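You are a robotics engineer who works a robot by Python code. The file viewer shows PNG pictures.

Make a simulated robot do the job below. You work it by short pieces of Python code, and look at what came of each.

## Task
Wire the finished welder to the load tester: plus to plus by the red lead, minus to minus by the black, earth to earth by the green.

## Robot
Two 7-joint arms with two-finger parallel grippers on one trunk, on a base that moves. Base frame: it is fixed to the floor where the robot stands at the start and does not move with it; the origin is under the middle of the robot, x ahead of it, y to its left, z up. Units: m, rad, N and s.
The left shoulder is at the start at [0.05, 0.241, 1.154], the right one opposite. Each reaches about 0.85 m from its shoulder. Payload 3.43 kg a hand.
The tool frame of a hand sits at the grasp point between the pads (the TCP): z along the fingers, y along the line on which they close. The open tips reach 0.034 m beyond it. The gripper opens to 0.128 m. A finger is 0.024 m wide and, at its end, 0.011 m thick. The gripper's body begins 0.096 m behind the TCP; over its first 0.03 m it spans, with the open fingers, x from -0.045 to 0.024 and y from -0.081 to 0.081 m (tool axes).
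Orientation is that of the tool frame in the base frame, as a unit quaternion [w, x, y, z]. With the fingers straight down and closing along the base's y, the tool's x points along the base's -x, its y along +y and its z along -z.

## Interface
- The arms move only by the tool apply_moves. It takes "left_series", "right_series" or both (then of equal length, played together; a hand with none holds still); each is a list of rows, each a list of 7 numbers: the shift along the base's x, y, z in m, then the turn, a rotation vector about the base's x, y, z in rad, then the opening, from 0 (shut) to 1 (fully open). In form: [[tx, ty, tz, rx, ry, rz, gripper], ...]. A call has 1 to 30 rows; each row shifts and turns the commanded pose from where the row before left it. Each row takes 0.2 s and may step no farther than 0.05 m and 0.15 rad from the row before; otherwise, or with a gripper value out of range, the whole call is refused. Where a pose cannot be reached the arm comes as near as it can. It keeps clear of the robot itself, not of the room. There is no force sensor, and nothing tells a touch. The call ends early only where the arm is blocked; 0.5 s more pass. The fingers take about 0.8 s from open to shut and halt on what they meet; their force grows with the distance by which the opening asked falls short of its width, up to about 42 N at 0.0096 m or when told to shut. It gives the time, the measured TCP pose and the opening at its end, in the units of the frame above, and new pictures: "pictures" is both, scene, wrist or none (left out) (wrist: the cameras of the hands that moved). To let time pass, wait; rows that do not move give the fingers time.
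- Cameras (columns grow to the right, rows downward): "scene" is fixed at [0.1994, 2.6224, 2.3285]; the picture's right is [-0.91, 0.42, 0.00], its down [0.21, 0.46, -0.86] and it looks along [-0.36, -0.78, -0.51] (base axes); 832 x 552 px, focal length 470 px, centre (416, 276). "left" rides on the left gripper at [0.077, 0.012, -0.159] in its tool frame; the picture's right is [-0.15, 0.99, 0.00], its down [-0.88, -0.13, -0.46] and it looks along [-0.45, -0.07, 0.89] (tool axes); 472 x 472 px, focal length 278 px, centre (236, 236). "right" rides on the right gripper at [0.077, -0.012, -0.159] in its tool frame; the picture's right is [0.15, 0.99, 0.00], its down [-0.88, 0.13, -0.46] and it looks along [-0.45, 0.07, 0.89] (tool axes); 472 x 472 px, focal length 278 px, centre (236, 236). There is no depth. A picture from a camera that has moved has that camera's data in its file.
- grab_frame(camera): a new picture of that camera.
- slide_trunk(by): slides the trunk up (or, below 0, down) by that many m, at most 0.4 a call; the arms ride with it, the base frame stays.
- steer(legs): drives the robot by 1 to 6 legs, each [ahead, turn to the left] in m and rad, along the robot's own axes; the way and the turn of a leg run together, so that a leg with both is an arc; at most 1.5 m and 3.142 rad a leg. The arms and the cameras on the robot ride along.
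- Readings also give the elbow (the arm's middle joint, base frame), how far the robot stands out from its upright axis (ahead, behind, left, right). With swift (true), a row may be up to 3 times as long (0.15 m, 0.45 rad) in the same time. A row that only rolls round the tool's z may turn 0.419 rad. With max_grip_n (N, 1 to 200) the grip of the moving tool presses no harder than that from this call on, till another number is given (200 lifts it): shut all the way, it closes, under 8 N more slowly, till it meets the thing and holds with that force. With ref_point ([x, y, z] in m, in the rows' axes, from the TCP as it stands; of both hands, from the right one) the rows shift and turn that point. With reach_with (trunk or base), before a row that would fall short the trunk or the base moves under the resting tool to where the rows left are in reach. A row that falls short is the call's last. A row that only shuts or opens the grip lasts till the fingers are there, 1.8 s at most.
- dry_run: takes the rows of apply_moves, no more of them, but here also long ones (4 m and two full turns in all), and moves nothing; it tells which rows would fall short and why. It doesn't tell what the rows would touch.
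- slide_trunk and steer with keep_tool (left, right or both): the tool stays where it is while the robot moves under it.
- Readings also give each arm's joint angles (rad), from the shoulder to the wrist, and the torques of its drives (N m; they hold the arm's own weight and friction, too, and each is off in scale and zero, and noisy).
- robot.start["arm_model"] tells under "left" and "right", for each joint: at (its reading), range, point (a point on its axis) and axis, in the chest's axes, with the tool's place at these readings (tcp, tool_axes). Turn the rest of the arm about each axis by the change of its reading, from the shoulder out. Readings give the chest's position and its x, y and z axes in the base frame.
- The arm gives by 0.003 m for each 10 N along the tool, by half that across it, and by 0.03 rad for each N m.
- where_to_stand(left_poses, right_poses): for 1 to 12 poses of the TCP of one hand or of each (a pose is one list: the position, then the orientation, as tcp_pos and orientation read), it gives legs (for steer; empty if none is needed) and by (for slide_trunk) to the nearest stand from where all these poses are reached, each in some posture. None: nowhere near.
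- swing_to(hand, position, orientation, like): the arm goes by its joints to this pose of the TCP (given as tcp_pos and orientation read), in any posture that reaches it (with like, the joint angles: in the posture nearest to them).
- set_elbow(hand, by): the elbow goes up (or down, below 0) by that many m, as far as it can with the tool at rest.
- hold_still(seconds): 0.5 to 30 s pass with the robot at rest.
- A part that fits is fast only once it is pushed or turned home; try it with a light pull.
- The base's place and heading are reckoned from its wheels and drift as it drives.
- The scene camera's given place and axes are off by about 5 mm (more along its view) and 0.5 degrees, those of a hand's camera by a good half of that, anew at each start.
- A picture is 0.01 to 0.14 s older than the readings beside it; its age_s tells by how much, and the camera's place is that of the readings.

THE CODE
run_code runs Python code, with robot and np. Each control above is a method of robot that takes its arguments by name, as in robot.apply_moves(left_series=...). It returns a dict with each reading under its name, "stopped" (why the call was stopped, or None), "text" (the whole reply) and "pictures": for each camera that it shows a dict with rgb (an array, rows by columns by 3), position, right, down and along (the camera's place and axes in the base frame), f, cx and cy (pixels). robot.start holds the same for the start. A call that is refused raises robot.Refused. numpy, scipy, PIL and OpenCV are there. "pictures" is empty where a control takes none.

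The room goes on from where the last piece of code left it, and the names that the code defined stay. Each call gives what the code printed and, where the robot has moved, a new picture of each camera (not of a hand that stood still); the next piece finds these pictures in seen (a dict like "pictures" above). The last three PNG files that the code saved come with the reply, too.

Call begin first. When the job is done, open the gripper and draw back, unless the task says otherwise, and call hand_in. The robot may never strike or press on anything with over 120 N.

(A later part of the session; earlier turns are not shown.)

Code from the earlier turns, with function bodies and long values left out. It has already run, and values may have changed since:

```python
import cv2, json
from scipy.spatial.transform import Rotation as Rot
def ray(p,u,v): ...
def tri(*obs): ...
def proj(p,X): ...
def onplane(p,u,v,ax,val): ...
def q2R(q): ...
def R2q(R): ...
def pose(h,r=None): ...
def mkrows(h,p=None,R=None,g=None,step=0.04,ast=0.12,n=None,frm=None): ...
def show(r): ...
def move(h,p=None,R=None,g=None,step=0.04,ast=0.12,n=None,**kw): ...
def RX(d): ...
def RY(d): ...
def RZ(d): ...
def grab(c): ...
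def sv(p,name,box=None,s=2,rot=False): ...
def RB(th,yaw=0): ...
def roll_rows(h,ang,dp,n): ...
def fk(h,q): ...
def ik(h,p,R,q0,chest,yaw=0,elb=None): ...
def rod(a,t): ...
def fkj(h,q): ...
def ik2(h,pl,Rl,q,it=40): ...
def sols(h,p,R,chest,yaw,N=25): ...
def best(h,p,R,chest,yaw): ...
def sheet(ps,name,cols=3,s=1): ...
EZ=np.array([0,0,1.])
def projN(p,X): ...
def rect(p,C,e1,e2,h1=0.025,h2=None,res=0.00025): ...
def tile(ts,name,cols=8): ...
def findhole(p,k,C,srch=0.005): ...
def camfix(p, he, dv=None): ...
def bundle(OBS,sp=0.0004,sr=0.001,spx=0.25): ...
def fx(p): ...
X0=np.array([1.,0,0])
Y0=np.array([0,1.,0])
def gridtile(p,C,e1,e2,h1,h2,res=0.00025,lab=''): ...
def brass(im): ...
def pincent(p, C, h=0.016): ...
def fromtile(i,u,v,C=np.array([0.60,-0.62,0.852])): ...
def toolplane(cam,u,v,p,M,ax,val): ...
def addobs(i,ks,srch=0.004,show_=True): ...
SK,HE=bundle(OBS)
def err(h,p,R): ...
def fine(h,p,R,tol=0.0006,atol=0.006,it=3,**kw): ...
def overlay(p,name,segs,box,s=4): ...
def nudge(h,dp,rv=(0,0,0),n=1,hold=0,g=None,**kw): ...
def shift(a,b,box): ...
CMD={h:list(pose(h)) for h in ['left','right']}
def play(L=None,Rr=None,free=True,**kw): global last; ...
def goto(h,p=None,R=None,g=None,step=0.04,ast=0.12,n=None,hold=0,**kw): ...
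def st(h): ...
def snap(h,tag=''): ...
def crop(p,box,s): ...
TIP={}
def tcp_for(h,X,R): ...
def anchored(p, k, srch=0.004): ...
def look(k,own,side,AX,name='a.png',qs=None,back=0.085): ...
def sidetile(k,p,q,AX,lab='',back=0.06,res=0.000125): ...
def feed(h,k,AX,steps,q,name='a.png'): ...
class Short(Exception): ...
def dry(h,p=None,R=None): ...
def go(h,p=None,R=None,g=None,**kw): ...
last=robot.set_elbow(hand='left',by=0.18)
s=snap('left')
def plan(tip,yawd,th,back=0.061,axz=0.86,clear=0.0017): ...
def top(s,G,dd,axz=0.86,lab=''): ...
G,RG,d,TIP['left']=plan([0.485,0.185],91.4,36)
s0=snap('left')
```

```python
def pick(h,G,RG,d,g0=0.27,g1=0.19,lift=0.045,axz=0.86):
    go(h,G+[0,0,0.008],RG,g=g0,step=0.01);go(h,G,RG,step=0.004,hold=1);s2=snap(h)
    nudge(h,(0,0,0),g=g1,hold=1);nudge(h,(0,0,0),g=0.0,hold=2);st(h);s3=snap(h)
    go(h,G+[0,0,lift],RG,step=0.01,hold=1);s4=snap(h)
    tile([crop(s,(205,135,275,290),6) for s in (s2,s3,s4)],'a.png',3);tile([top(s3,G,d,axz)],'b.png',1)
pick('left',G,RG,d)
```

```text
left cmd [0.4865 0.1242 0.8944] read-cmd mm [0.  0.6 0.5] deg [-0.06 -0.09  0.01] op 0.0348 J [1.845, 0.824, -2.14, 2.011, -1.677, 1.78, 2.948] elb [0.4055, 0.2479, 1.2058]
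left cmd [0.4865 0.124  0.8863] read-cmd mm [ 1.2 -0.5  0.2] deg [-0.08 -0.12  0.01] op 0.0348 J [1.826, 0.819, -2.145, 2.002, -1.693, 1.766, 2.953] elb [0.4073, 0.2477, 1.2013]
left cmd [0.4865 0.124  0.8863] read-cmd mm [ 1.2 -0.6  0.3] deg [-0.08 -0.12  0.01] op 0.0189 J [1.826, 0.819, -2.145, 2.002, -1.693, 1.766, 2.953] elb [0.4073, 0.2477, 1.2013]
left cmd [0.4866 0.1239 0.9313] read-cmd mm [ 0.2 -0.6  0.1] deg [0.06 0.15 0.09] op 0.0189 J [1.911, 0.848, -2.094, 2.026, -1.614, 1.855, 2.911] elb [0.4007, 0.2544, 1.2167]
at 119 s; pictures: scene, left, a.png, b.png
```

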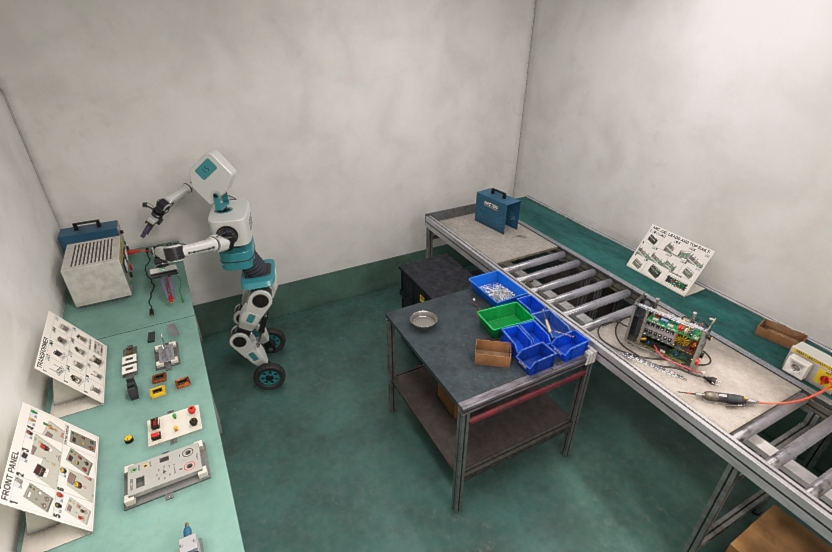

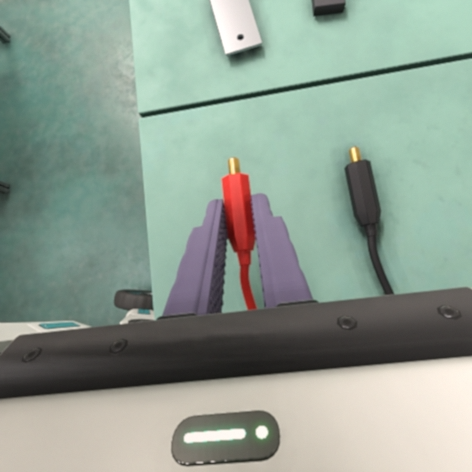

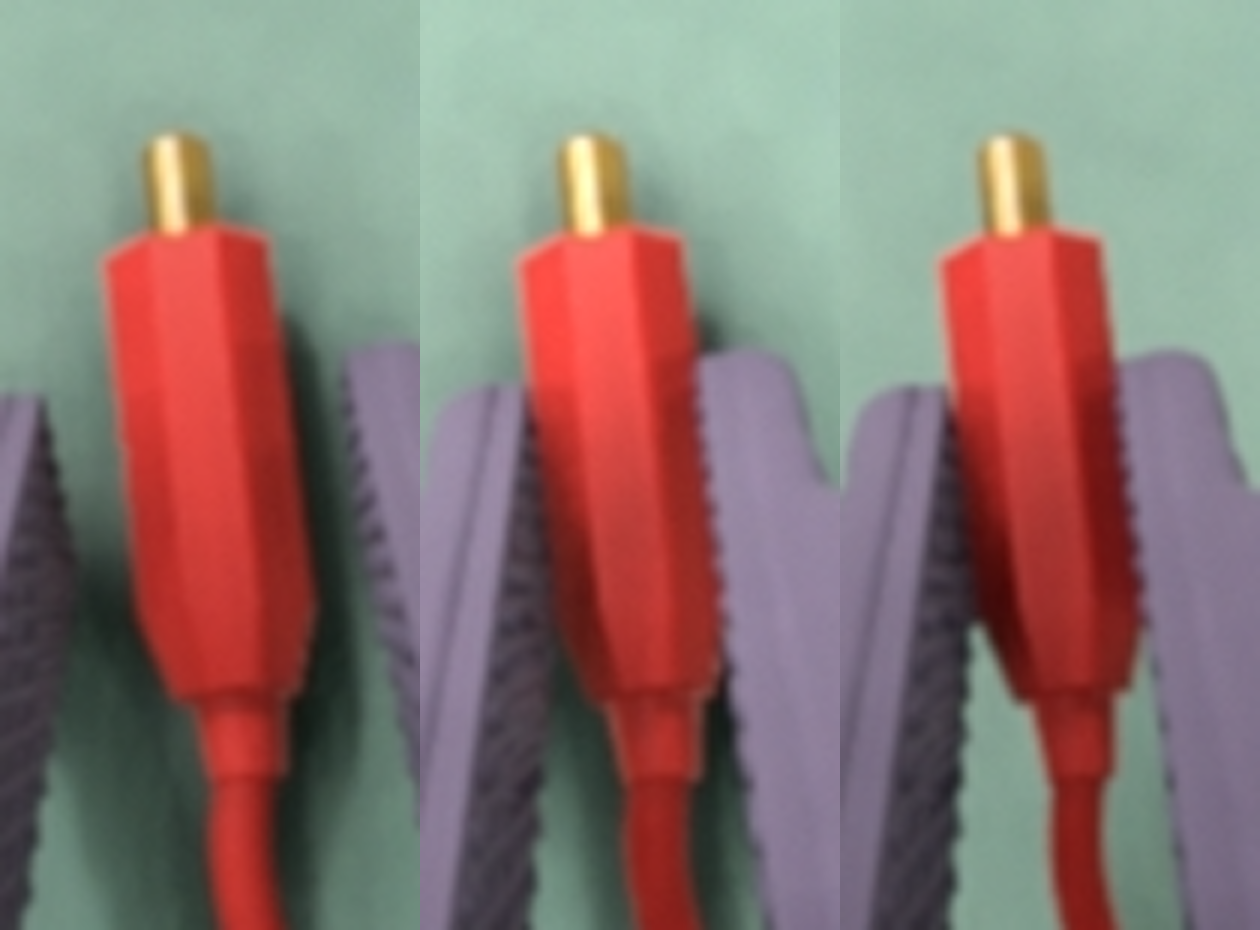

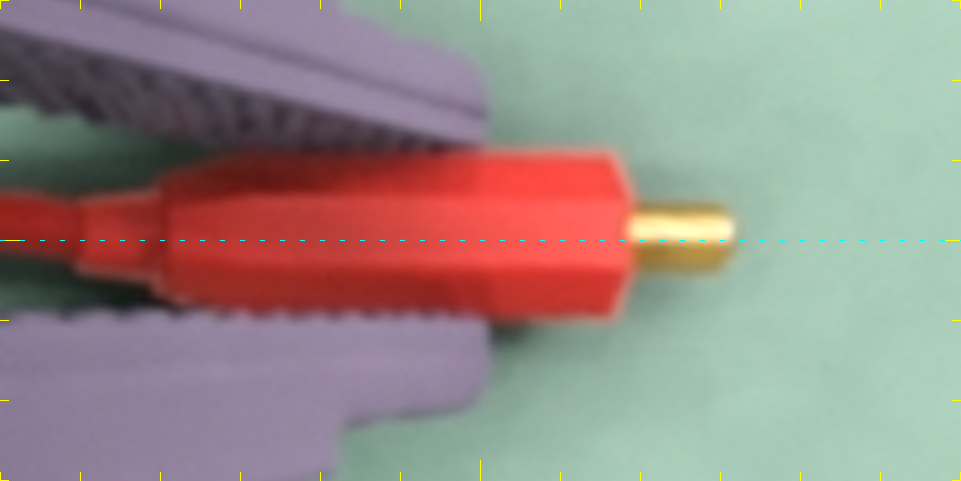

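```python
def track(h,wps,q=None):
    # rough forecast of joints and elbow along straight ways
    chest=np.array(last['chest position']);Rb=np.array(last['chest axes']).T;q=np.array(last[h+'_joint angles']) if q is None else q
    p0,R0=CMD[h];miny=0
    for p,R in wps:
        rv=(R*R0.inv()).as_rotvec()
        for s in np.linspace(0,1,12)[1:]:
            q2,pts=ik2(h,Rb.T@(p0+(np.array(p)-p0)*s-chest),Rb.T@(Rot.from_rotvec(rv*s)*R0).as_matrix(),q)
            if q2 is None: print('fail',p,round(s,2),q.round(2));return None
            q=q2;miny=min(miny,(Rb@pts[3]+chest)[1])
        print(np.round(p,3),q.round(2),'elb',(Rb@pts[3]+chest).round(3),'wrist',(Rb@pts[5]+chest).round(3),'min elb y',round(miny,3));p0,R0=np.array(p),R
    return q
def campose(h,p,R):
    s=snapc[h];Rc=np.array([s['right'],s['down'],s['along']]).T;D=(R*s['R'].inv()).as_matrix();Rc=D@Rc
    return dict(s,position=np.array(p)+D@(np.array(s['position'])-s['tcp']),right=Rc[:,0],down=Rc[:,1],along=Rc[:,2])
snapc={h:snap(h) for h in ['left','right']}
for p,R in [([0.63,-0.45,0.98],RB(60,65)),([0.63,-0.47,0.99],RB(55,70)),([0.62,-0.46,1.0],RB(60,55))]:
    track('right',[([0.62,-0.52,1.04],RB(35,20)),(p,R)]);c=campose('right',p,R);print('cam',c['position'],proj(c,SK['T+']))
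```

```text
[ 0.62 -0.52  1.04] [ 1.97  0.85 -1.93  1.45 -1.3   0.95 -0.01] elb [ 0.203 -0.648  1.232] wrist [ 0.493 -0.566  1.233] min elb y -0.651
[ 0.63 -0.45  0.98] [ 1.42  0.74 -1.48  1.   -0.64  1.12 -1.37] elb [ 0.244 -0.63   1.119] wrist [ 0.544 -0.635  1.098] min elb y -0.659
cam [ 0.5793 -0.536   1.1277] [239.5247 173.1613]
[ 0.62 -0.52  1.04] [ 1.97  0.85 -1.93  1.45 -1.3   0.95 -0.01] elb [ 0.203 -0.648  1.232] wrist [ 0.493 -0.566  1.233] min elb y -0.651
[ 0.63 -0.47  0.99] [ 1.5   0.66 -1.52  0.8  -0.67  1.32 -1.43] elb [ 0.266 -0.613  1.136] wrist [ 0.564 -0.652  1.125] min elb y -0.655
cam [ 0.5915 -0.5476  1.1458] [245.151  156.5941]
[ 0.62 -0.52  1.04] [ 1.97  0.85 -1.93  1.45 -1.3   0.95 -0.01] elb [ 0.203 -0.648  1.232] wrist [ 0.493 -0.566  1.233] min elb y -0.651
[ 0.62 -0.46  1.  ] [ 1.47  0.9  -1.52  1.28 -0.71  0.88 -1.16] elb [ 0.204 -0.659  1.133] wrist [ 0.503 -0.627  1.118] min elb y -0.665
cam [ 0.5552 -0.5359  1.1477] [221.4234 175.1635]
at 119 s; pictures: none, as the robot has not moved
```

```python
pO,RO=[0.625,-0.47,0.975],RB(57,62)
track('right',[([0.63,-0.51,1.03],RB(35,20)),(pO,RO)]);c=campose('right',pO,RO);print('cam',c['position'],proj(c,SK['T+']))
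go('right',[0.63,-0.51,1.03],RB(35,20),g=0.05)
go('right',pO,RO,hold=1);print(last['stands out'])
```

```text
[ 0.63 -0.51  1.03] [ 1.94  0.81 -1.93  1.43 -1.31  0.92  0.01] elb [ 0.215 -0.642  1.23 ] wrist [ 0.503 -0.556  1.223] min elb y -0.646
[ 0.625 -0.47   0.975] [ 1.44  0.79 -1.5   1.05 -0.69  1.09 -1.32] elb [ 0.232 -0.64   1.125] wrist [ 0.532 -0.645  1.104] min elb y -0.657
cam [ 0.5736 -0.5462  1.1277] [232.2003 148.3909]
right cmd [ 0.6301 -0.5098  1.03  ] read-cmd mm [0.4 0.7 0. ] deg [-0.08 -0.01  0.2 ] op 0.0062 J [1.936, 0.813, -1.92, 1.426, -1.318, 0.922, 0.005] elb [0.2163, -0.6387, 1.2301]
right cmd [ 0.625  -0.47    0.9749] read-cmd mm [-0.  -0.2 -0.4] deg [-0.06 -0.05  0.01] op 0.0062 J [1.421, 0.794, -1.471, 1.058, -0.712, 1.086, -1.309] elb [0.2298, -0.6383, 1.1236]
[0.672, 0.28, 0.531, 0.509]
at 123 s; pictures: scene, right
```

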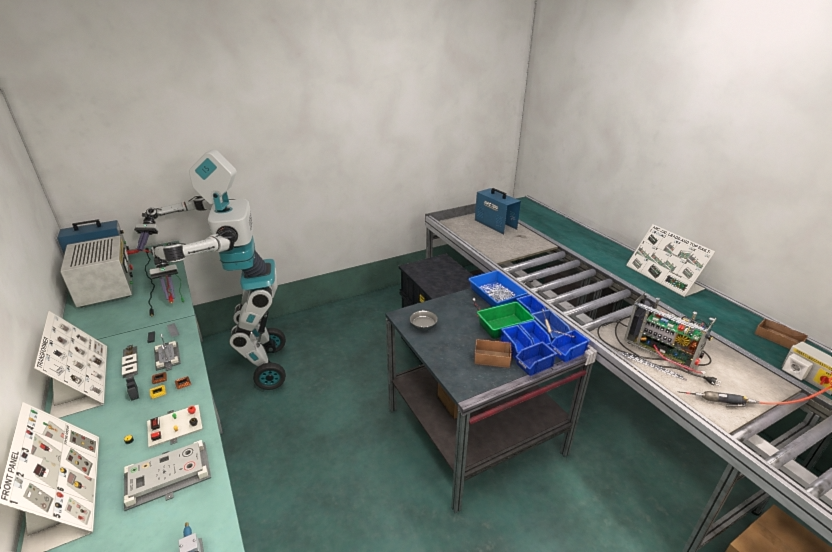

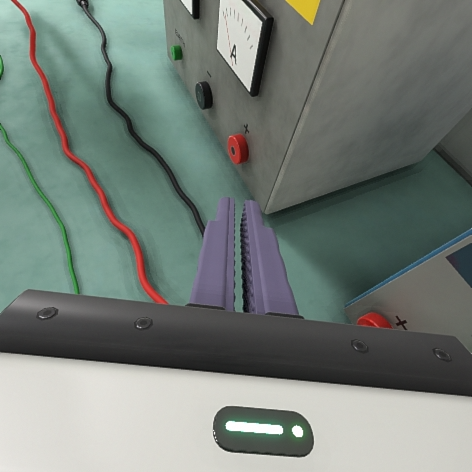

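```python
wps=[([0.52,0.04,1.04],RB(36,65)),([0.55,-0.10,1.12],RB(36,30)),([0.56,-0.22,1.10],RB(36,5))]
track('left',wps+[([0.59,-0.338,0.97],RB(36,2)),([0.645,-0.336,0.932],RB(36,2))])
for p,R in wps[:2]: go('left',p,R,step=0.025,ast=0.09)
sv(grab('right'),'a.png',(0,0,472,330),2);sv(grab('scene'),'b.png',(100,200,240,340),6)
```

```text
[0.52 0.04 1.04] [ 2.09  0.66 -1.92  2.01 -1.55  1.93  2.55] elb [0.406 0.206 1.276] wrist [ 0.461 -0.086  1.231] min elb y 0
[ 0.55 -0.1   1.12] [ 2.16  0.4  -1.74  1.82 -1.59  1.82  2.03] elb [0.411 0.131 1.316] wrist [ 0.429 -0.169  1.311] min elb y 0
[ 0.56 -0.22  1.1 ] [ 2.07  0.21 -1.7   1.68 -1.7   1.61  1.73] elb [0.423 0.069 1.302] wrist [ 0.422 -0.232  1.291] min elb y 0
[ 0.59  -0.338  0.97 ] [ 1.8  -0.17 -1.85  1.24 -1.88  1.4   1.7 ] elb [ 0.424 -0.049  1.22 ] wrist [ 0.451 -0.343  1.161] min elb y -0.049
[ 0.645 -0.336  0.932] [ 1.7  -0.2  -1.91  1.01 -1.92  1.28  1.57] elb [ 0.425 -0.058  1.187] wrist [ 0.506 -0.34   1.123] min elb y -0.058
left cmd [0.5202 0.0397 1.04  ] read-cmd mm [ 0.6 -1.   0.2] deg [-0.09  0.03 -0.13] op 0.0189 J [2.218, 0.613, -2.07, 2.004, -1.477, 1.813, 2.539] elb [0.3956, 0.1977, 1.3039]
left cmd [ 0.5503 -0.1001  1.1201] read-cmd mm [ 1.4 -0.4  0.4] deg [-0.01 -0.07  0.08] op 0.0189 J [2.262, 0.374, -1.852, 1.805, -1.51, 1.726, 2.021] elb [0.3949, 0.127, 1.3392]
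at 126 s; pictures: scene, left, a.png, b.png
```

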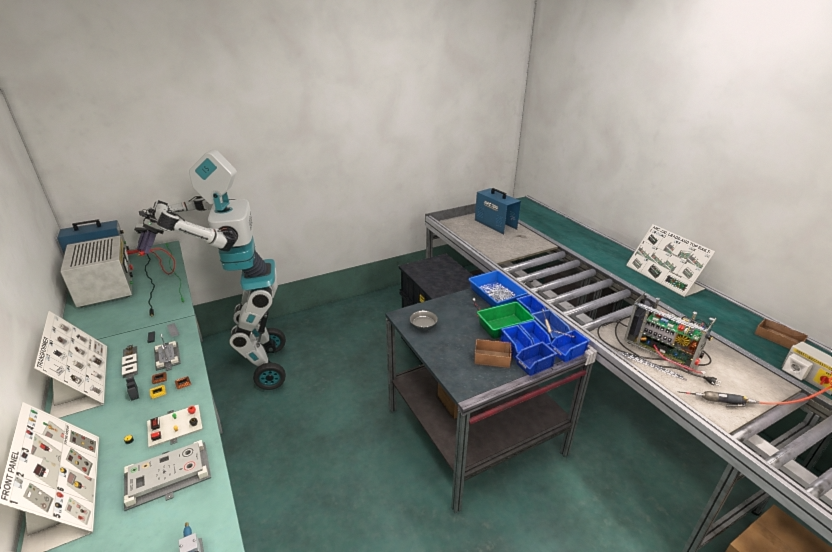

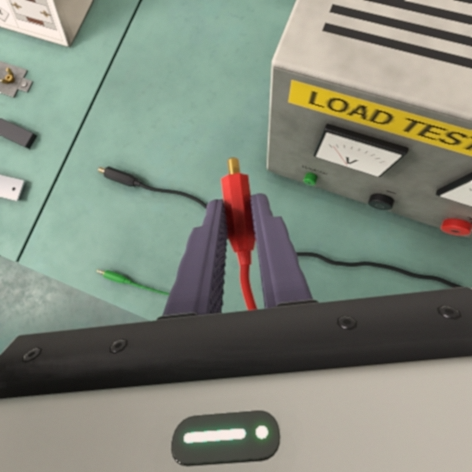

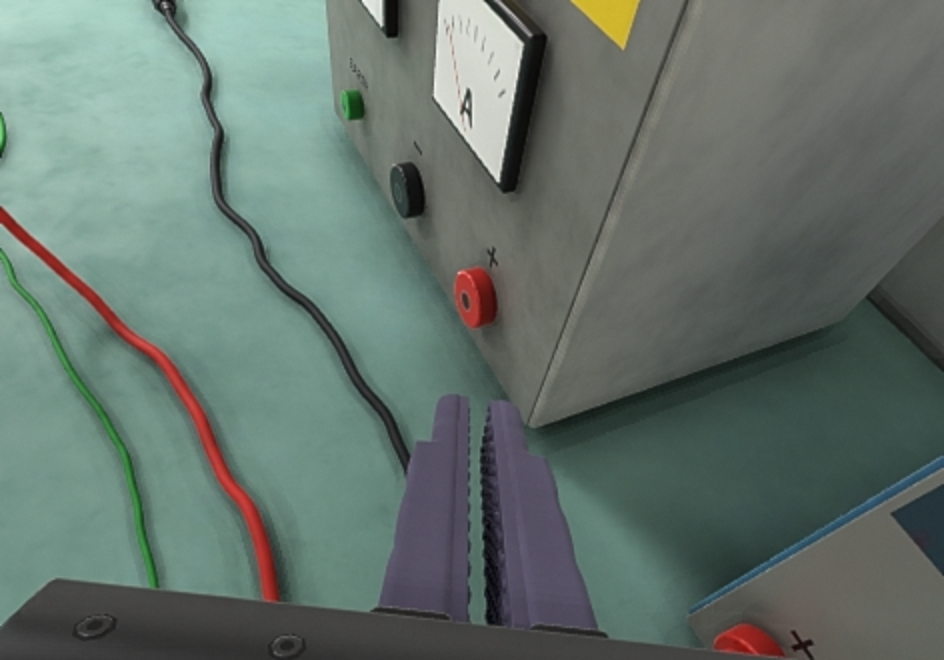

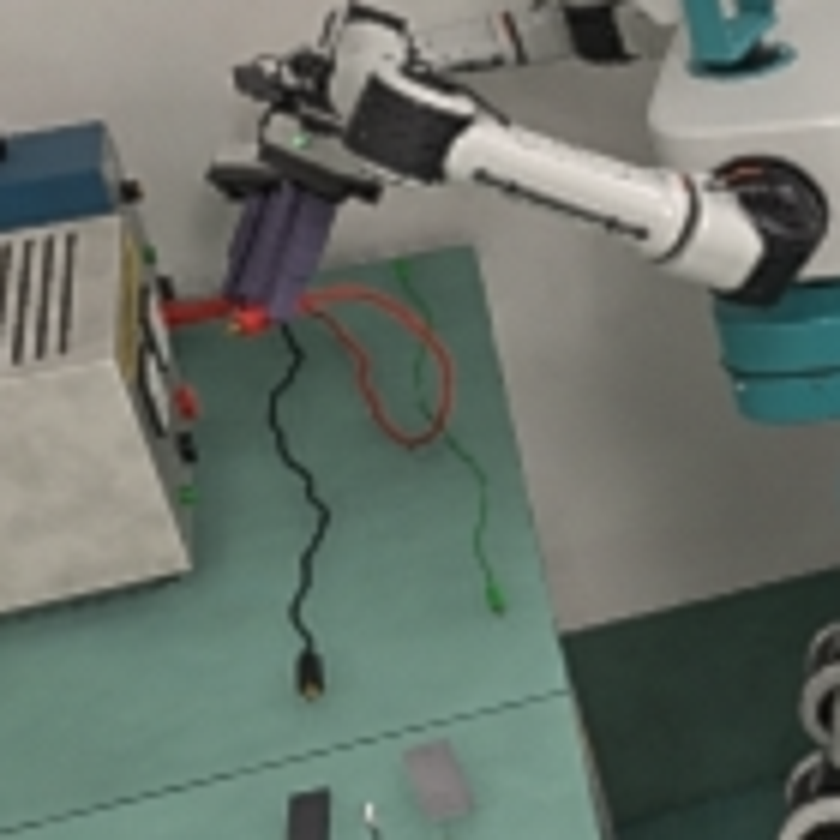

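```python
AXT=RZ(1.8).apply([1,0,0]);RI=RB(36,1.8)
go('left',[0.55,-0.22,1.08],RB(36,5),step=0.025,ast=0.09)
go('left',[0.58,-0.32,0.98],RI,step=0.02);s_=grab('scene')
go('left',tcp_for('left',SK['T+']-AXT*0.025,RI),RI,step=0.015,hold=1)
a=snap('left');b=snap('right');e,cams=look('T+',a,b,AXT,back=0.11)
sv(grab('scene'),'b.png',(100,200,240,340),6);sv(b,'c.png',(0,0,472,330),2)
```

```text
left cmd [ 0.5501 -0.2198  1.0798] read-cmd mm [ 0.2  1.  -0.8] deg [ 0.17  0.18 -0.09] op 0.0189 J [2.142, 0.187, -1.813, 1.731, -1.648, 1.503, 1.796] elb [0.4127, 0.0647, 1.3153]
left cmd [ 0.5802 -0.3201  0.9799] read-cmd mm [ 0.7 -0.5 -0.4] deg [0.1  0.   0.04] op 0.0189 J [1.918, -0.133, -1.936, 1.347, -1.77, 1.344, 1.761] elb [0.4205, -0.0379, 1.2516]
left cmd [ 0.6029 -0.3373  0.932 ] read-cmd mm [-1.2  1.1  0.1] deg [-0.1  -0.2   0.07] op 0.0189 J [1.801, -0.206, -1.997, 1.19, -1.831, 1.267, 1.735] elb [0.4186, -0.0598, 1.2146]
top: left offset 0.56 pin centre along -32.4 cc 0.99
side: up offset 0.98 pin centre along -31.3 cc 0.97
pin is left, up (mm): [0.55 0.39]
at 131 s; pictures: scene, left, a.png, b.png, c.png
```

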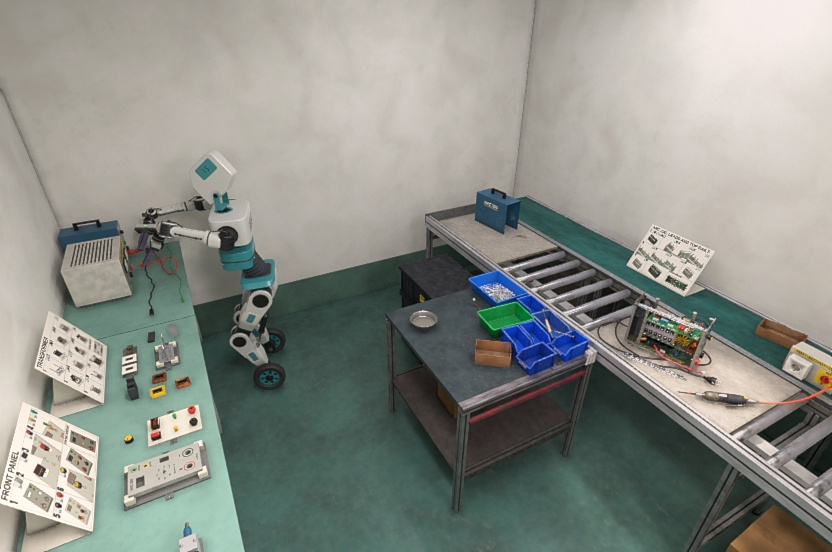

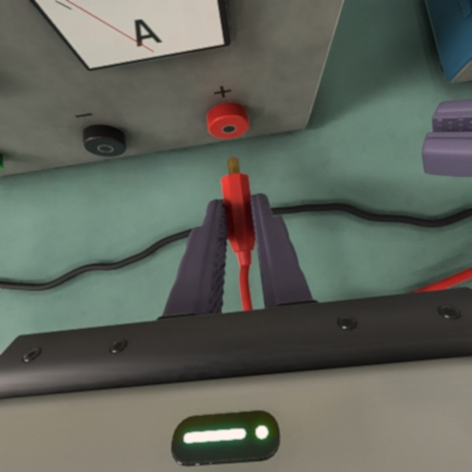

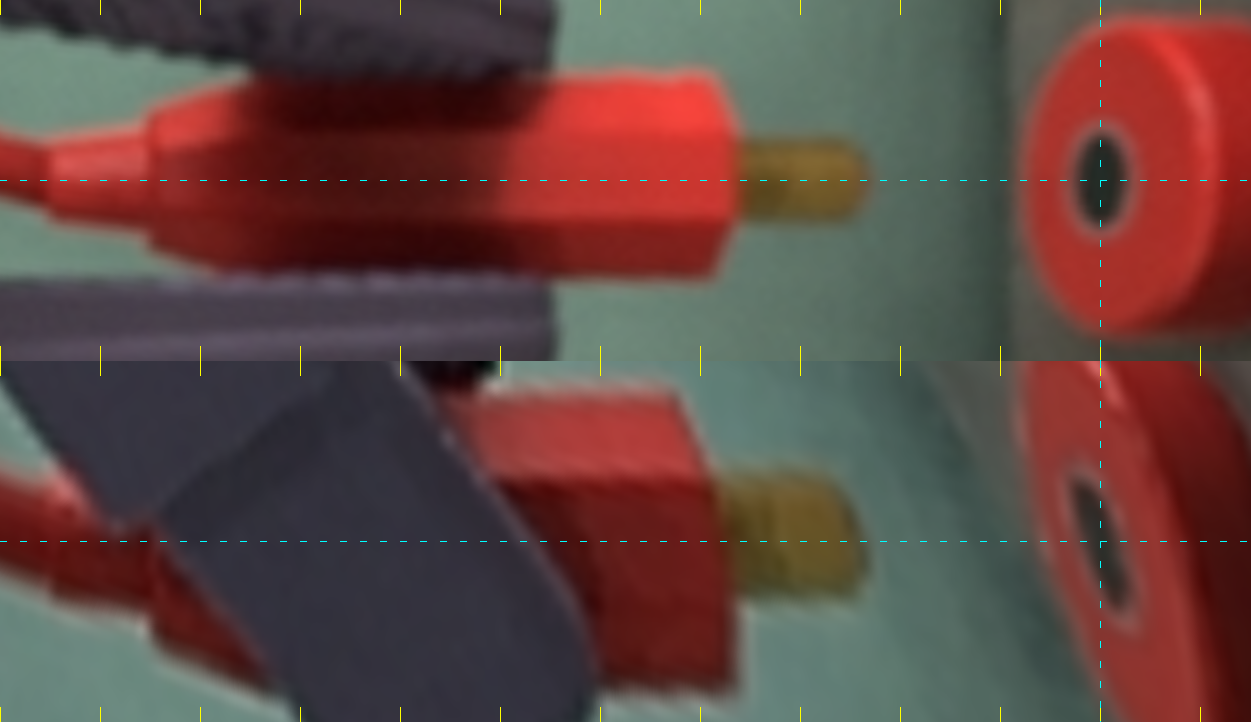

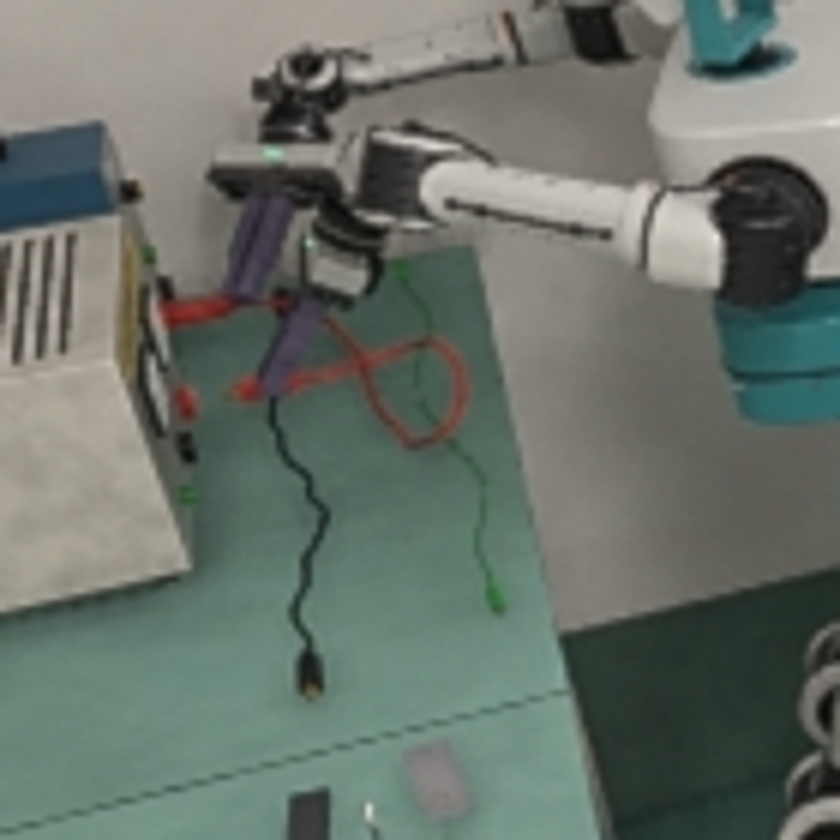

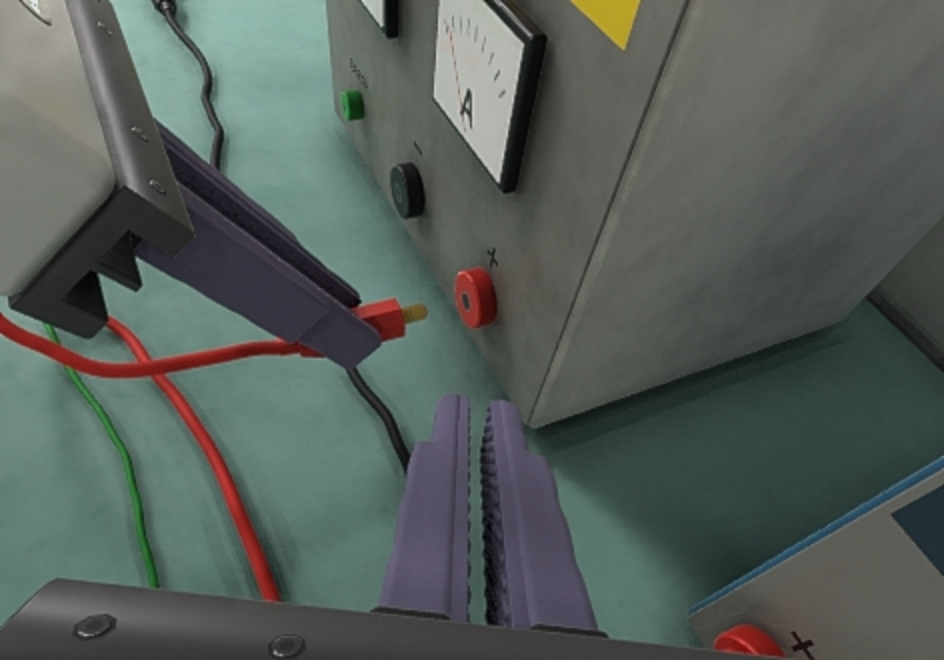

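```python
_brass=brass
def brass(im):
    w=_brass(im);m=cv2.morphologyEx((w>0.3).astype(np.uint8),cv2.MORPH_OPEN,np.ones((21,21),np.uint8))
    n,lab,stt,_=cv2.connectedComponentsWithStats(m)
    if n<2: return w*0
    m=(lab==1+stt[1:,4].argmax()).astype(np.uint8)
    xs=np.where(m.any(0))[0];m=cv2.dilate(m,np.ones((31,1),np.uint8));m[:,:xs[0]+10]=0;m[:,xs[-1]-15:]=0
    return w*m
NT=np.cross(EZ,AXT)
nudge('left',AXT*0.015-0.0003*NT-0.0003*EZ,n=3,hold=2);st('left')
a=snap('left');b=snap('right');e,cams=look('T+',a,b,AXT)
```

```text
left cmd [ 0.6179 -0.3371  0.9317] read-cmd mm [-0.9 -0.7 -1.5] deg [-0.1  -0.2   0.07] op 0.0189 J [1.782, -0.209, -2.0, 1.127, -1.829, 1.251, 1.682] elb [0.4181, -0.0603, 1.2067]
top: left offset -0.74 pin centre along -15.4 cc 0.98
side: up offset -0.99 pin centre along -15.9 cc 0.97
pin is left, up (mm): [-0.74 -0.18]
at 132 s; pictures: scene, left, a.png
```

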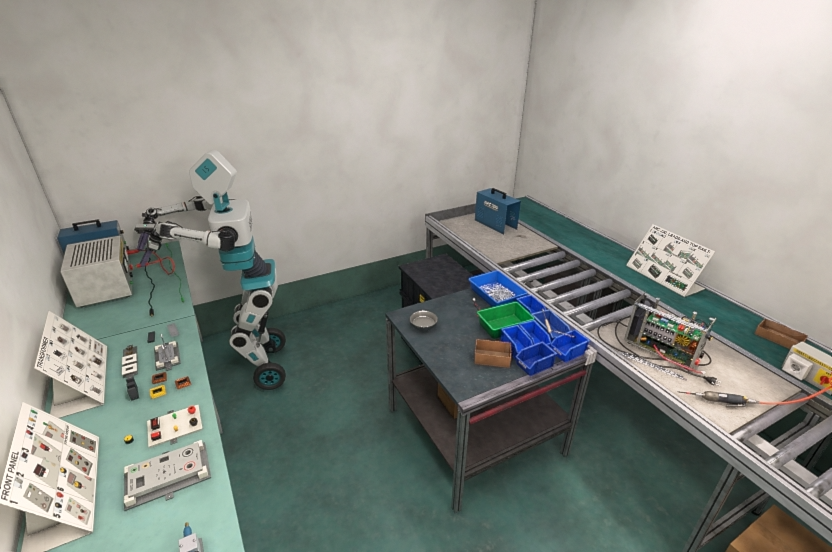

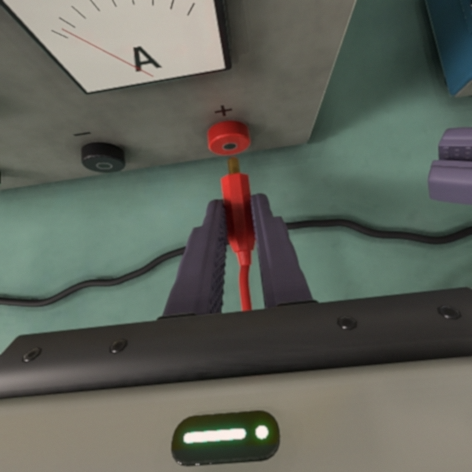

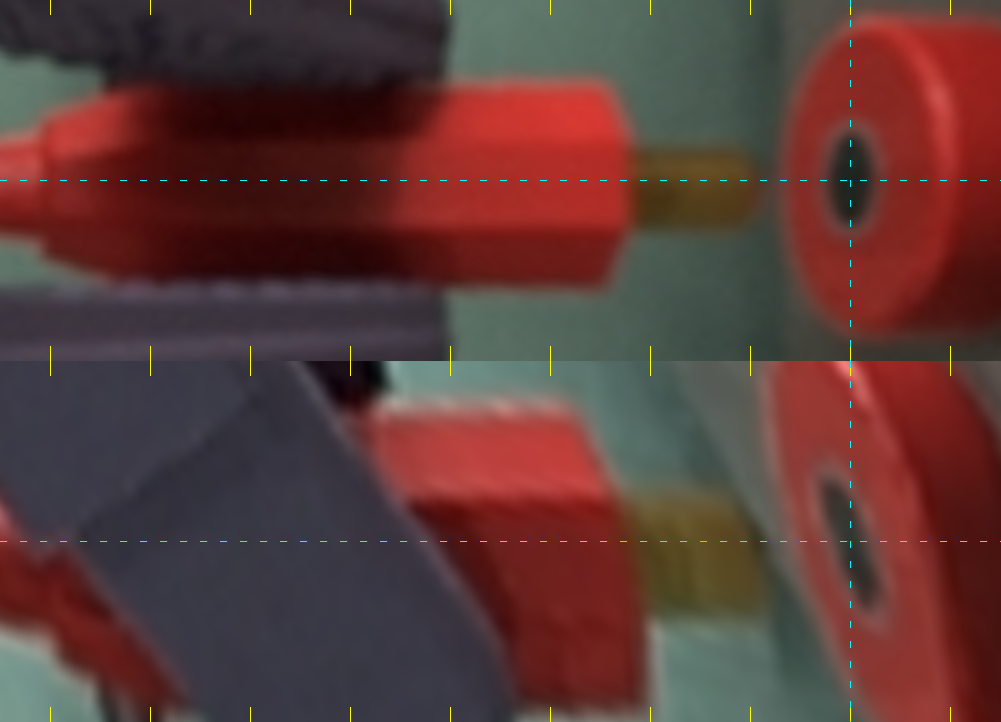

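```python
nudge('left',AXT*0.004+0.0005*NT+0.0001*EZ,hold=1)
feed('left','T+',AXT,[0.005,0.004,0.004,0.005,0.004,0.004,0.003],cams[1])
```

```text
cmd depth -1.3 lag [-0.6  0.2 -0.1] [-0.1  -0.2   0.07] tq [14.54, 1.58, 4.46, -2.43, -0.59, 0.01, 0.04] op 0.0189
cmd depth 2.7 lag [-1.5  0.5  0.6] [-0.21 -0.21  0.03] tq [14.9, 2.38, 4.33, -2.14, -0.69, 0.0, 0.03] op 0.0189
cmd depth 6.7 lag [-1.6  0.3 -0.5] [0.   0.05 0.1 ] tq [15.2, 2.78, 3.9, -3.97, -1.35, -0.2, -0.05] op 0.0189
cmd depth 11.7 lag [-2.9 -0.2 -0.8] [-0.11  0.16  0.07] tq [15.67, 2.7, 3.51, -3.78, -1.6, -0.27, 0.04] op 0.0189
left OFF TRACK [-5.1 -1.1 -0.2] [ 0.   0.4 -0. ] ["left joints allow a turn about the tool's z of: [4.538, -1.396]"]
cmd depth 15.7 lag [-5.1 -1.1 -0.2] [ 0.03  0.41 -0.01] tq [16.22, 4.76, 3.02, -4.72, -2.2, -0.5, 0.04] op 0.0189
left OFF TRACK [-7.9 -1.   0.2] [0.1 0.7 0.2] ["left joints allow a turn about the tool's z of: [4.538, -1.396]"]
cmd depth 19.7 lag [-7.9 -1.   0.2] [0.07 0.67 0.25] tq [17.06, 5.29, 2.32, -5.97, -3.23, -0.98, -0.07] op 0.0189
left OFF TRACK [-7.5 -0.1  0.1] [0.1 0.6 0.2] ["left joints allow a turn about the tool's z of: [4.538, -1.396]"]
cmd depth 22.7 lag [-7.5 -0.1  0.1] [0.07 0.63 0.25] tq [16.6, 5.14, 2.62, -6.08, -2.75, -1.04, -0.13] op 0.0189
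at 138 s; pictures: scene, left, a.png, b.png
```

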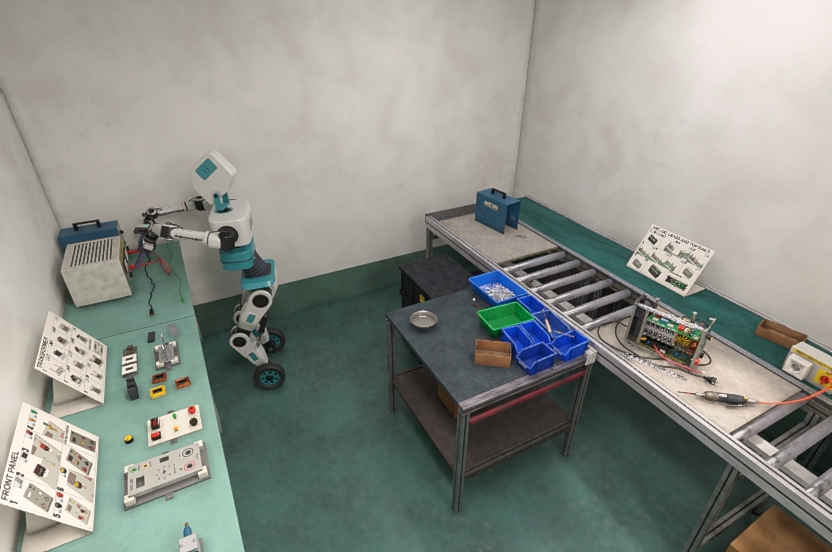

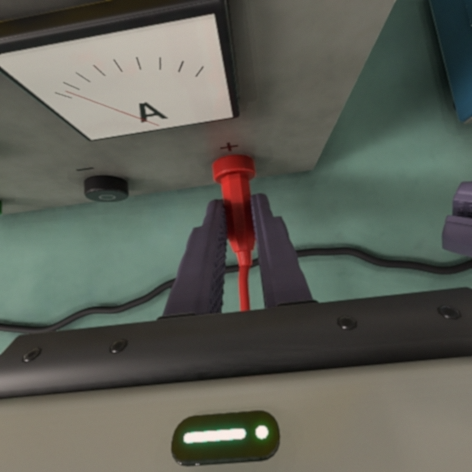

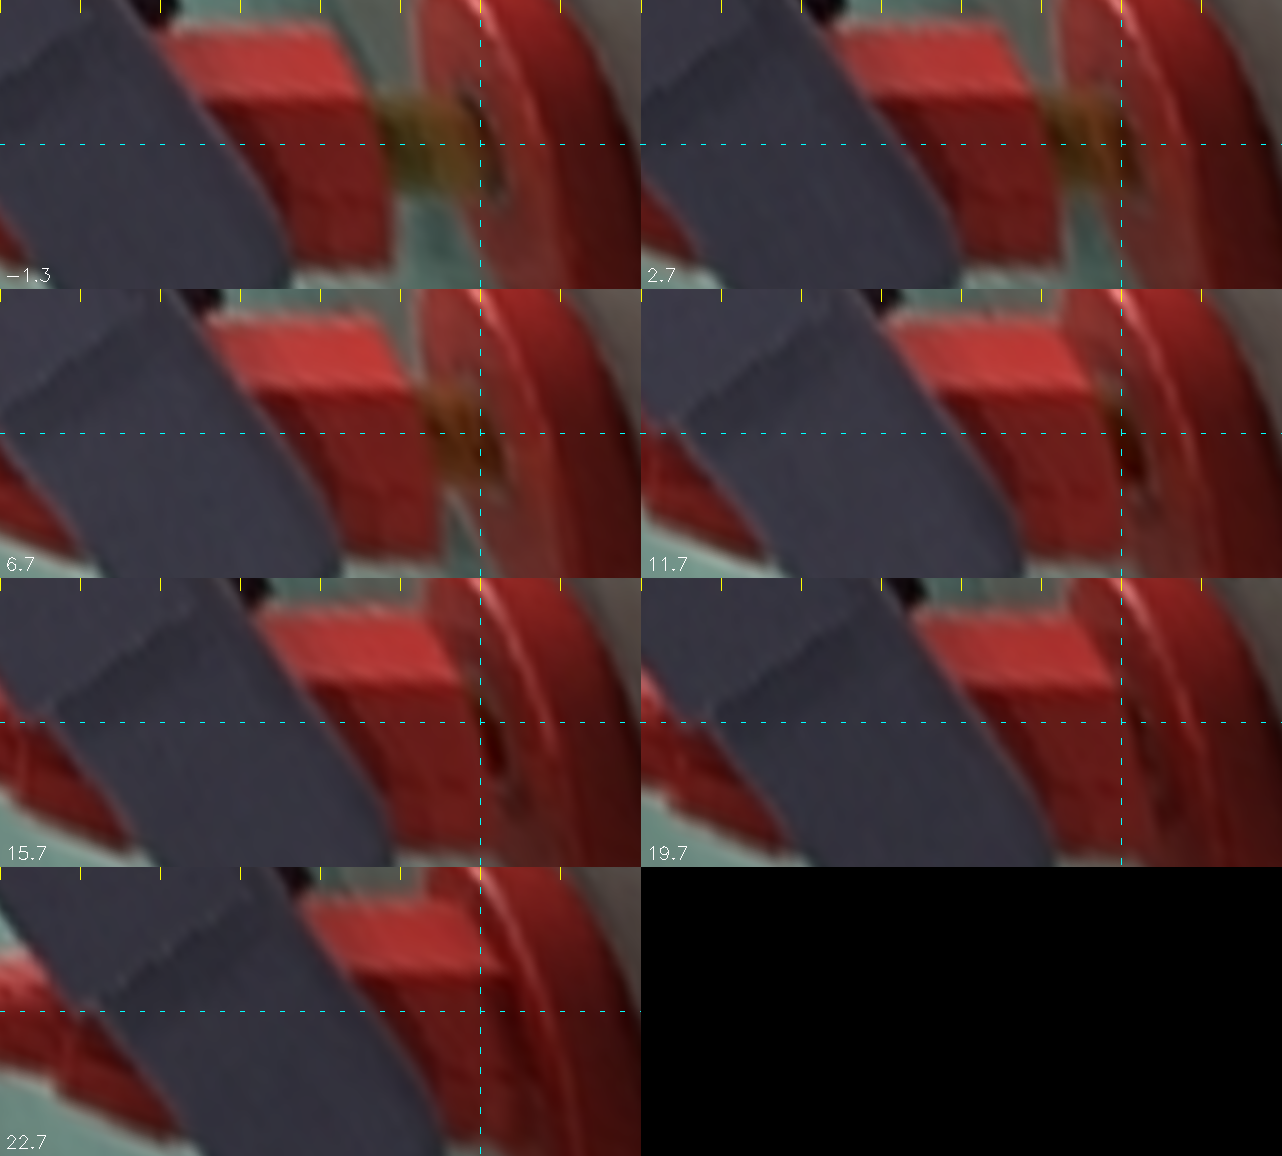

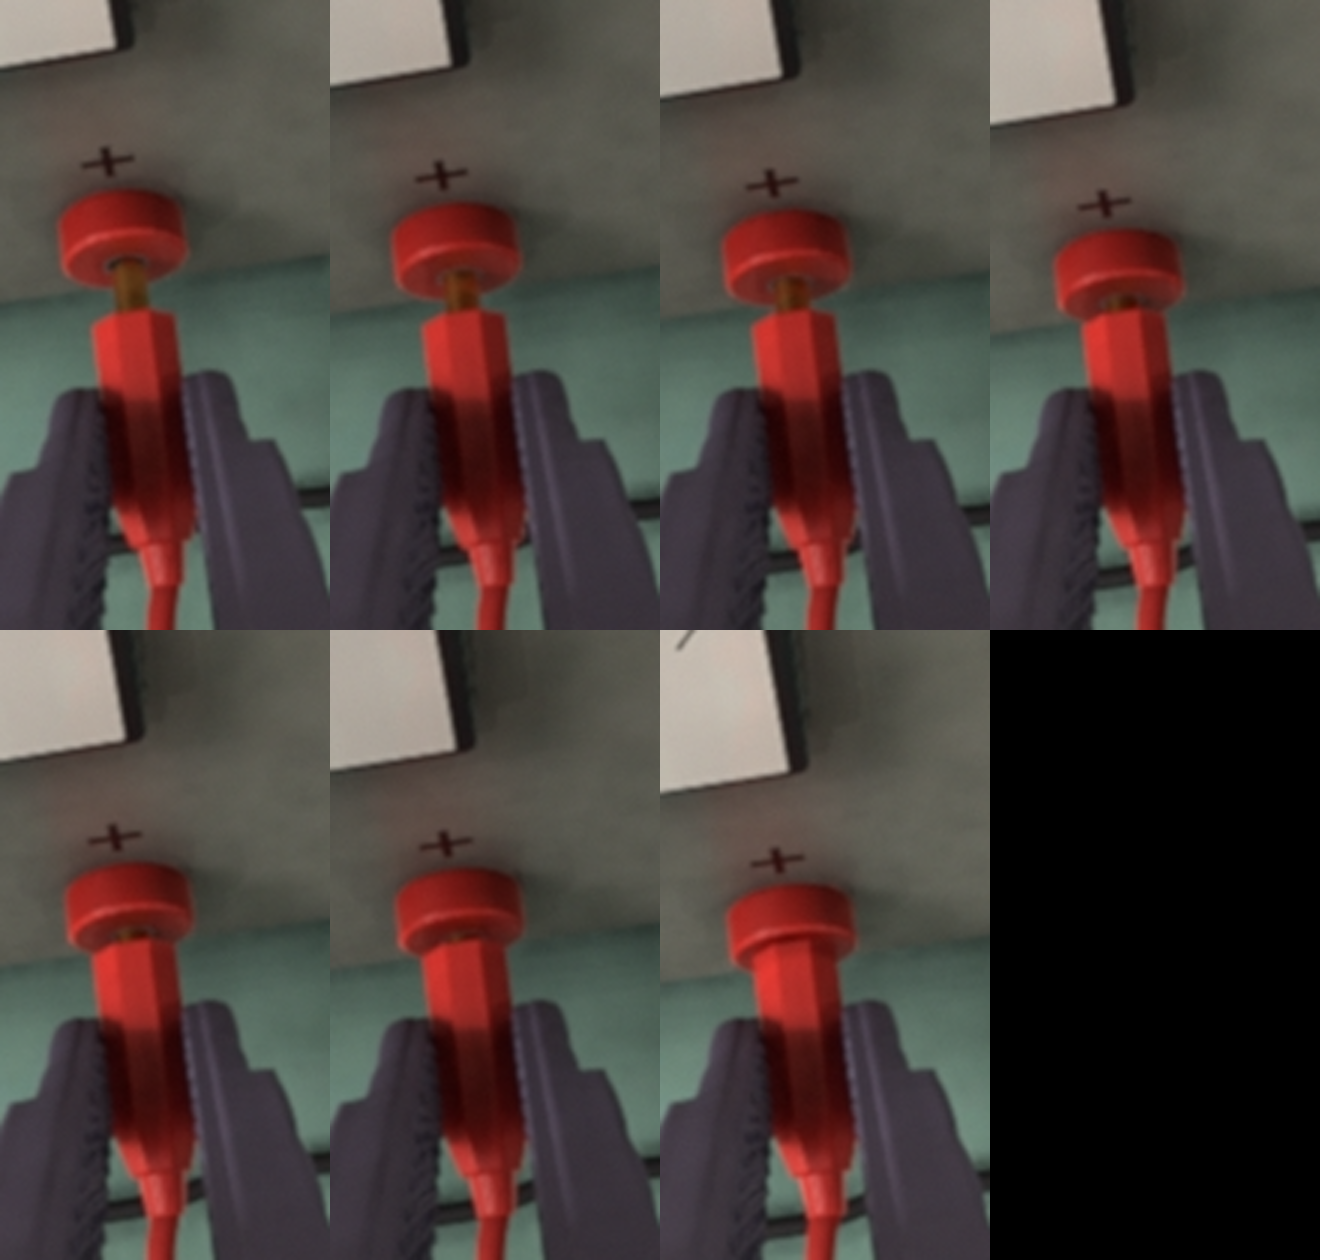

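```python
feed('left','T+',AXT,[0.0025,-0.009],cams[1])
track('right',[([0.62,-0.54,1.03],RB(35,10)),([0.60,-0.58,1.02],RB(35,-20))])
go('right',[0.62,-0.54,1.03],RB(35,10));st('left')
```

```text
left OFF TRACK [-9.6 -0.2  0.2] [0.1 0.6 0.2] ["left joints allow a turn about the tool's z of: [4.538, -1.396]"]
cmd depth 25.2 lag [-9.6 -0.2  0.2] [0.07 0.63 0.25] tq [17.74, 5.77, 2.41, -6.41, -3.36, -1.31, -0.07] op 0.0189
[ 0.62 -0.54  1.03] [ 1.97  0.86 -1.95  1.48 -1.44  0.93  0.22] elb [ 0.199 -0.649  1.232] wrist [ 0.487 -0.564  1.223] min elb y -0.663
[ 0.6  -0.58  1.02] [ 2.06  0.84 -2.09  1.6  -1.75  1.03  0.97] elb [ 0.196 -0.645  1.249] wrist [ 0.473 -0.534  1.214] min elb y -0.663
right cmd [ 0.6201 -0.54    1.0298] read-cmd mm [ 0.5 -0.  -0.7] deg [-0.13 -0.05  0.04] op 0.0062 J [2.0, 0.857, -1.984, 1.484, -1.415, 0.918, 0.223] elb [0.2003, -0.6494, 1.2328]
left cmd [ 0.6533 -0.3355  0.9318] read-cmd mm [-9.6 -0.2  0.1] deg [0.18 0.63 0.28] op 0.0189 J [1.754, -0.223, -1.988, 0.986, -1.799, 1.234, 1.559] elb [0.4205, -0.065, 1.1938]
at 142 s; pictures: scene, right, a.png, b.png
```

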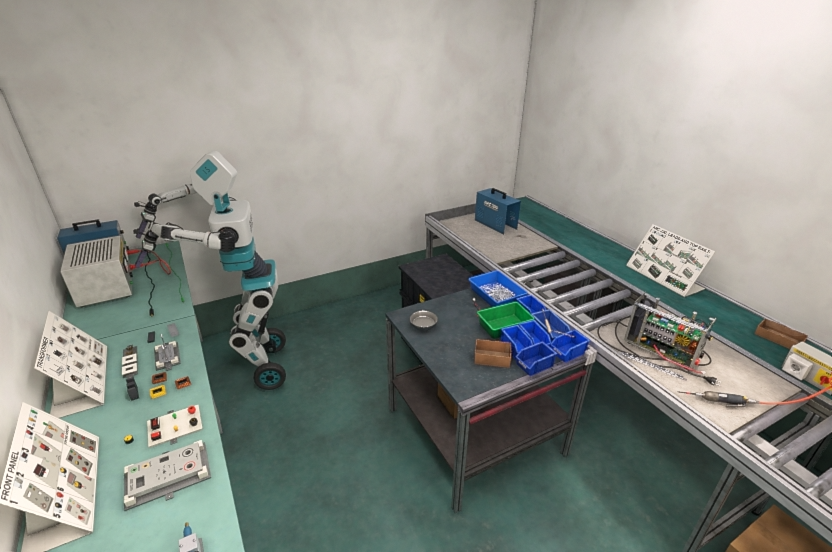

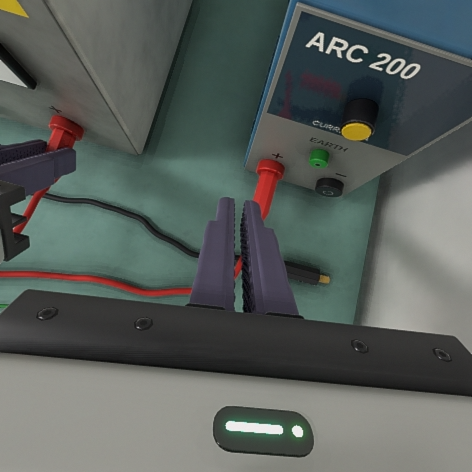

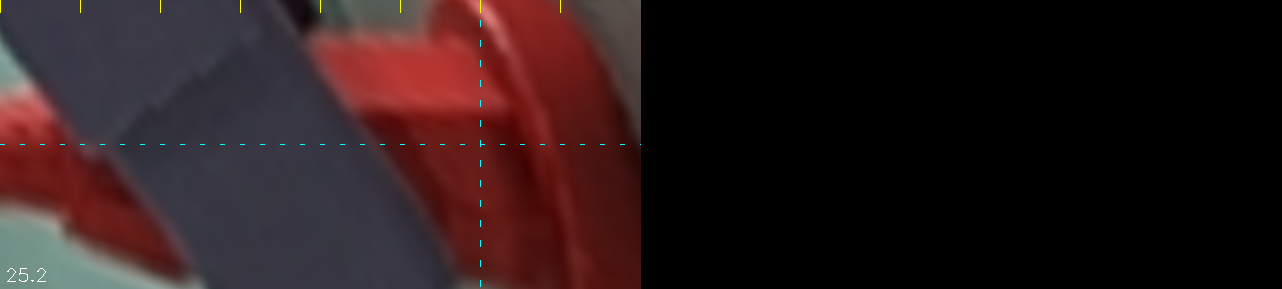

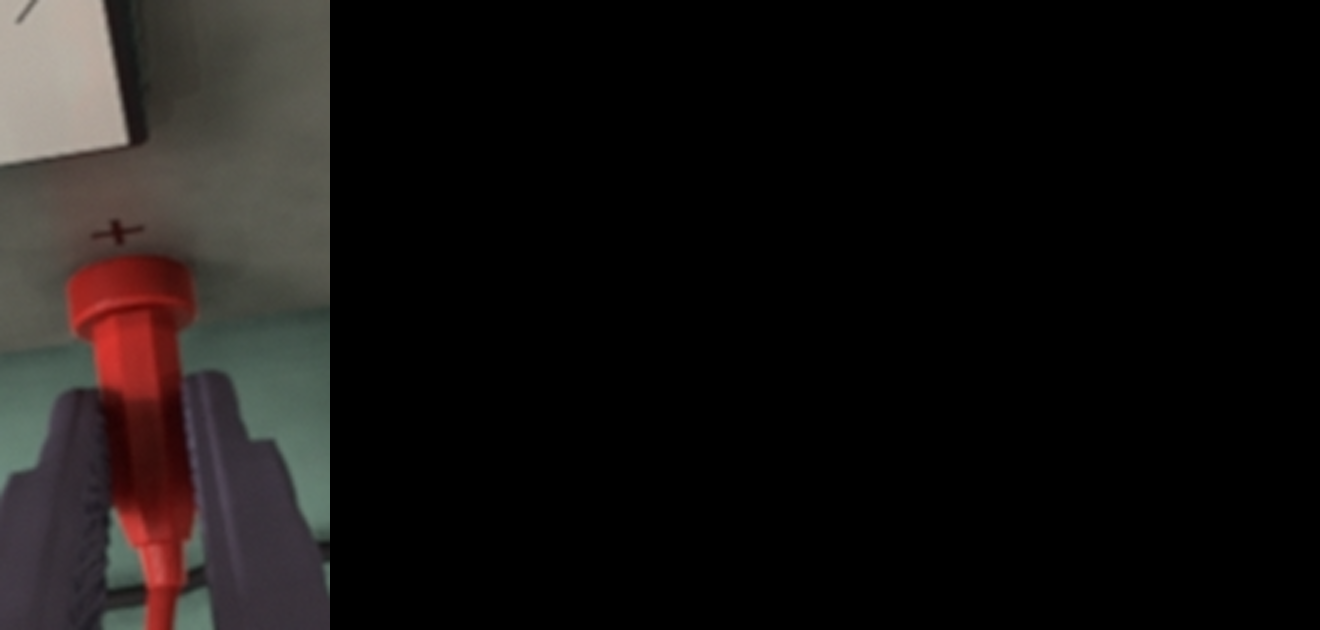

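```python
nudge('left',-AXT*0.008,n=3,hold=1,free=False);st('left');print(last['left_joint torques'])
def twist(h,AX,deg):
    p,R=CMD[h];piv=p+R.apply(TIP[h]);Q=Rot.from_rotvec(AX*np.radians(deg))
    goto(h,piv+Q.apply(p-piv),Q*R,n=max(1,int(abs(deg)/2)),hold=1,free=False)
    a,B=pose(h);lag=np.degrees((B*CMD[h][1].inv()).as_rotvec());print('lag mm',((a-CMD[h][0])*1000).round(1),'deg',lag.round(2),'op',last[h+'_opening'],'tq',last[h+'_joint torques'],'J2',last[h+'_joint angles'][1]);return lag@AX
ts=[crop(snap('left'),(180,120,300,280),3)];tot=0
for dg in (2,2,4):
    l_=twist('left',AXT,dg);tot+=dg;ts.append(crop(snap('left'),(180,120,300,280),3))
    if abs(l_)>0.6 or last['left_opening']>0.0195: break
print(tot);tile(ts,'a.png',4)
```

```text
left cmd [ 0.6453 -0.3357  0.9318] read-cmd mm [-1.9  0.3 -0.4] deg [-0.03  0.05  0.21] op 0.0189 J [1.761, -0.213, -1.991, 1.019, -1.815, 1.229, 1.583] elb [0.4221, -0.0639, 1.1982]
[15.52, 3.29, 3.73, -3.76, -1.23, -0.14, -0.07]
lag mm [-2.2 -0.4  0.4] deg [-0.11  0.23  0.24] op 0.0189 tq [15.26, 2.04, 3.81, -3.03, -1.17, -0.23, -0.01] J2 -0.244
lag mm [-1.2  0.1 -0.8] deg [-0.01  0.19  0.45] op 0.0189 tq [16.0, 2.81, 3.68, -2.86, -1.32, -0.48, 0.03] J2 -0.281
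lag mm [-2.5 -0.6 -0.7] deg [-0.06 -0.02 -0.2 ] op 0.0189 tq [16.36, 2.11, 3.48, -1.03, -1.07, 0.31, 0.04] J2 -0.297
8
at 145 s; pictures: scene, left, a.png
```

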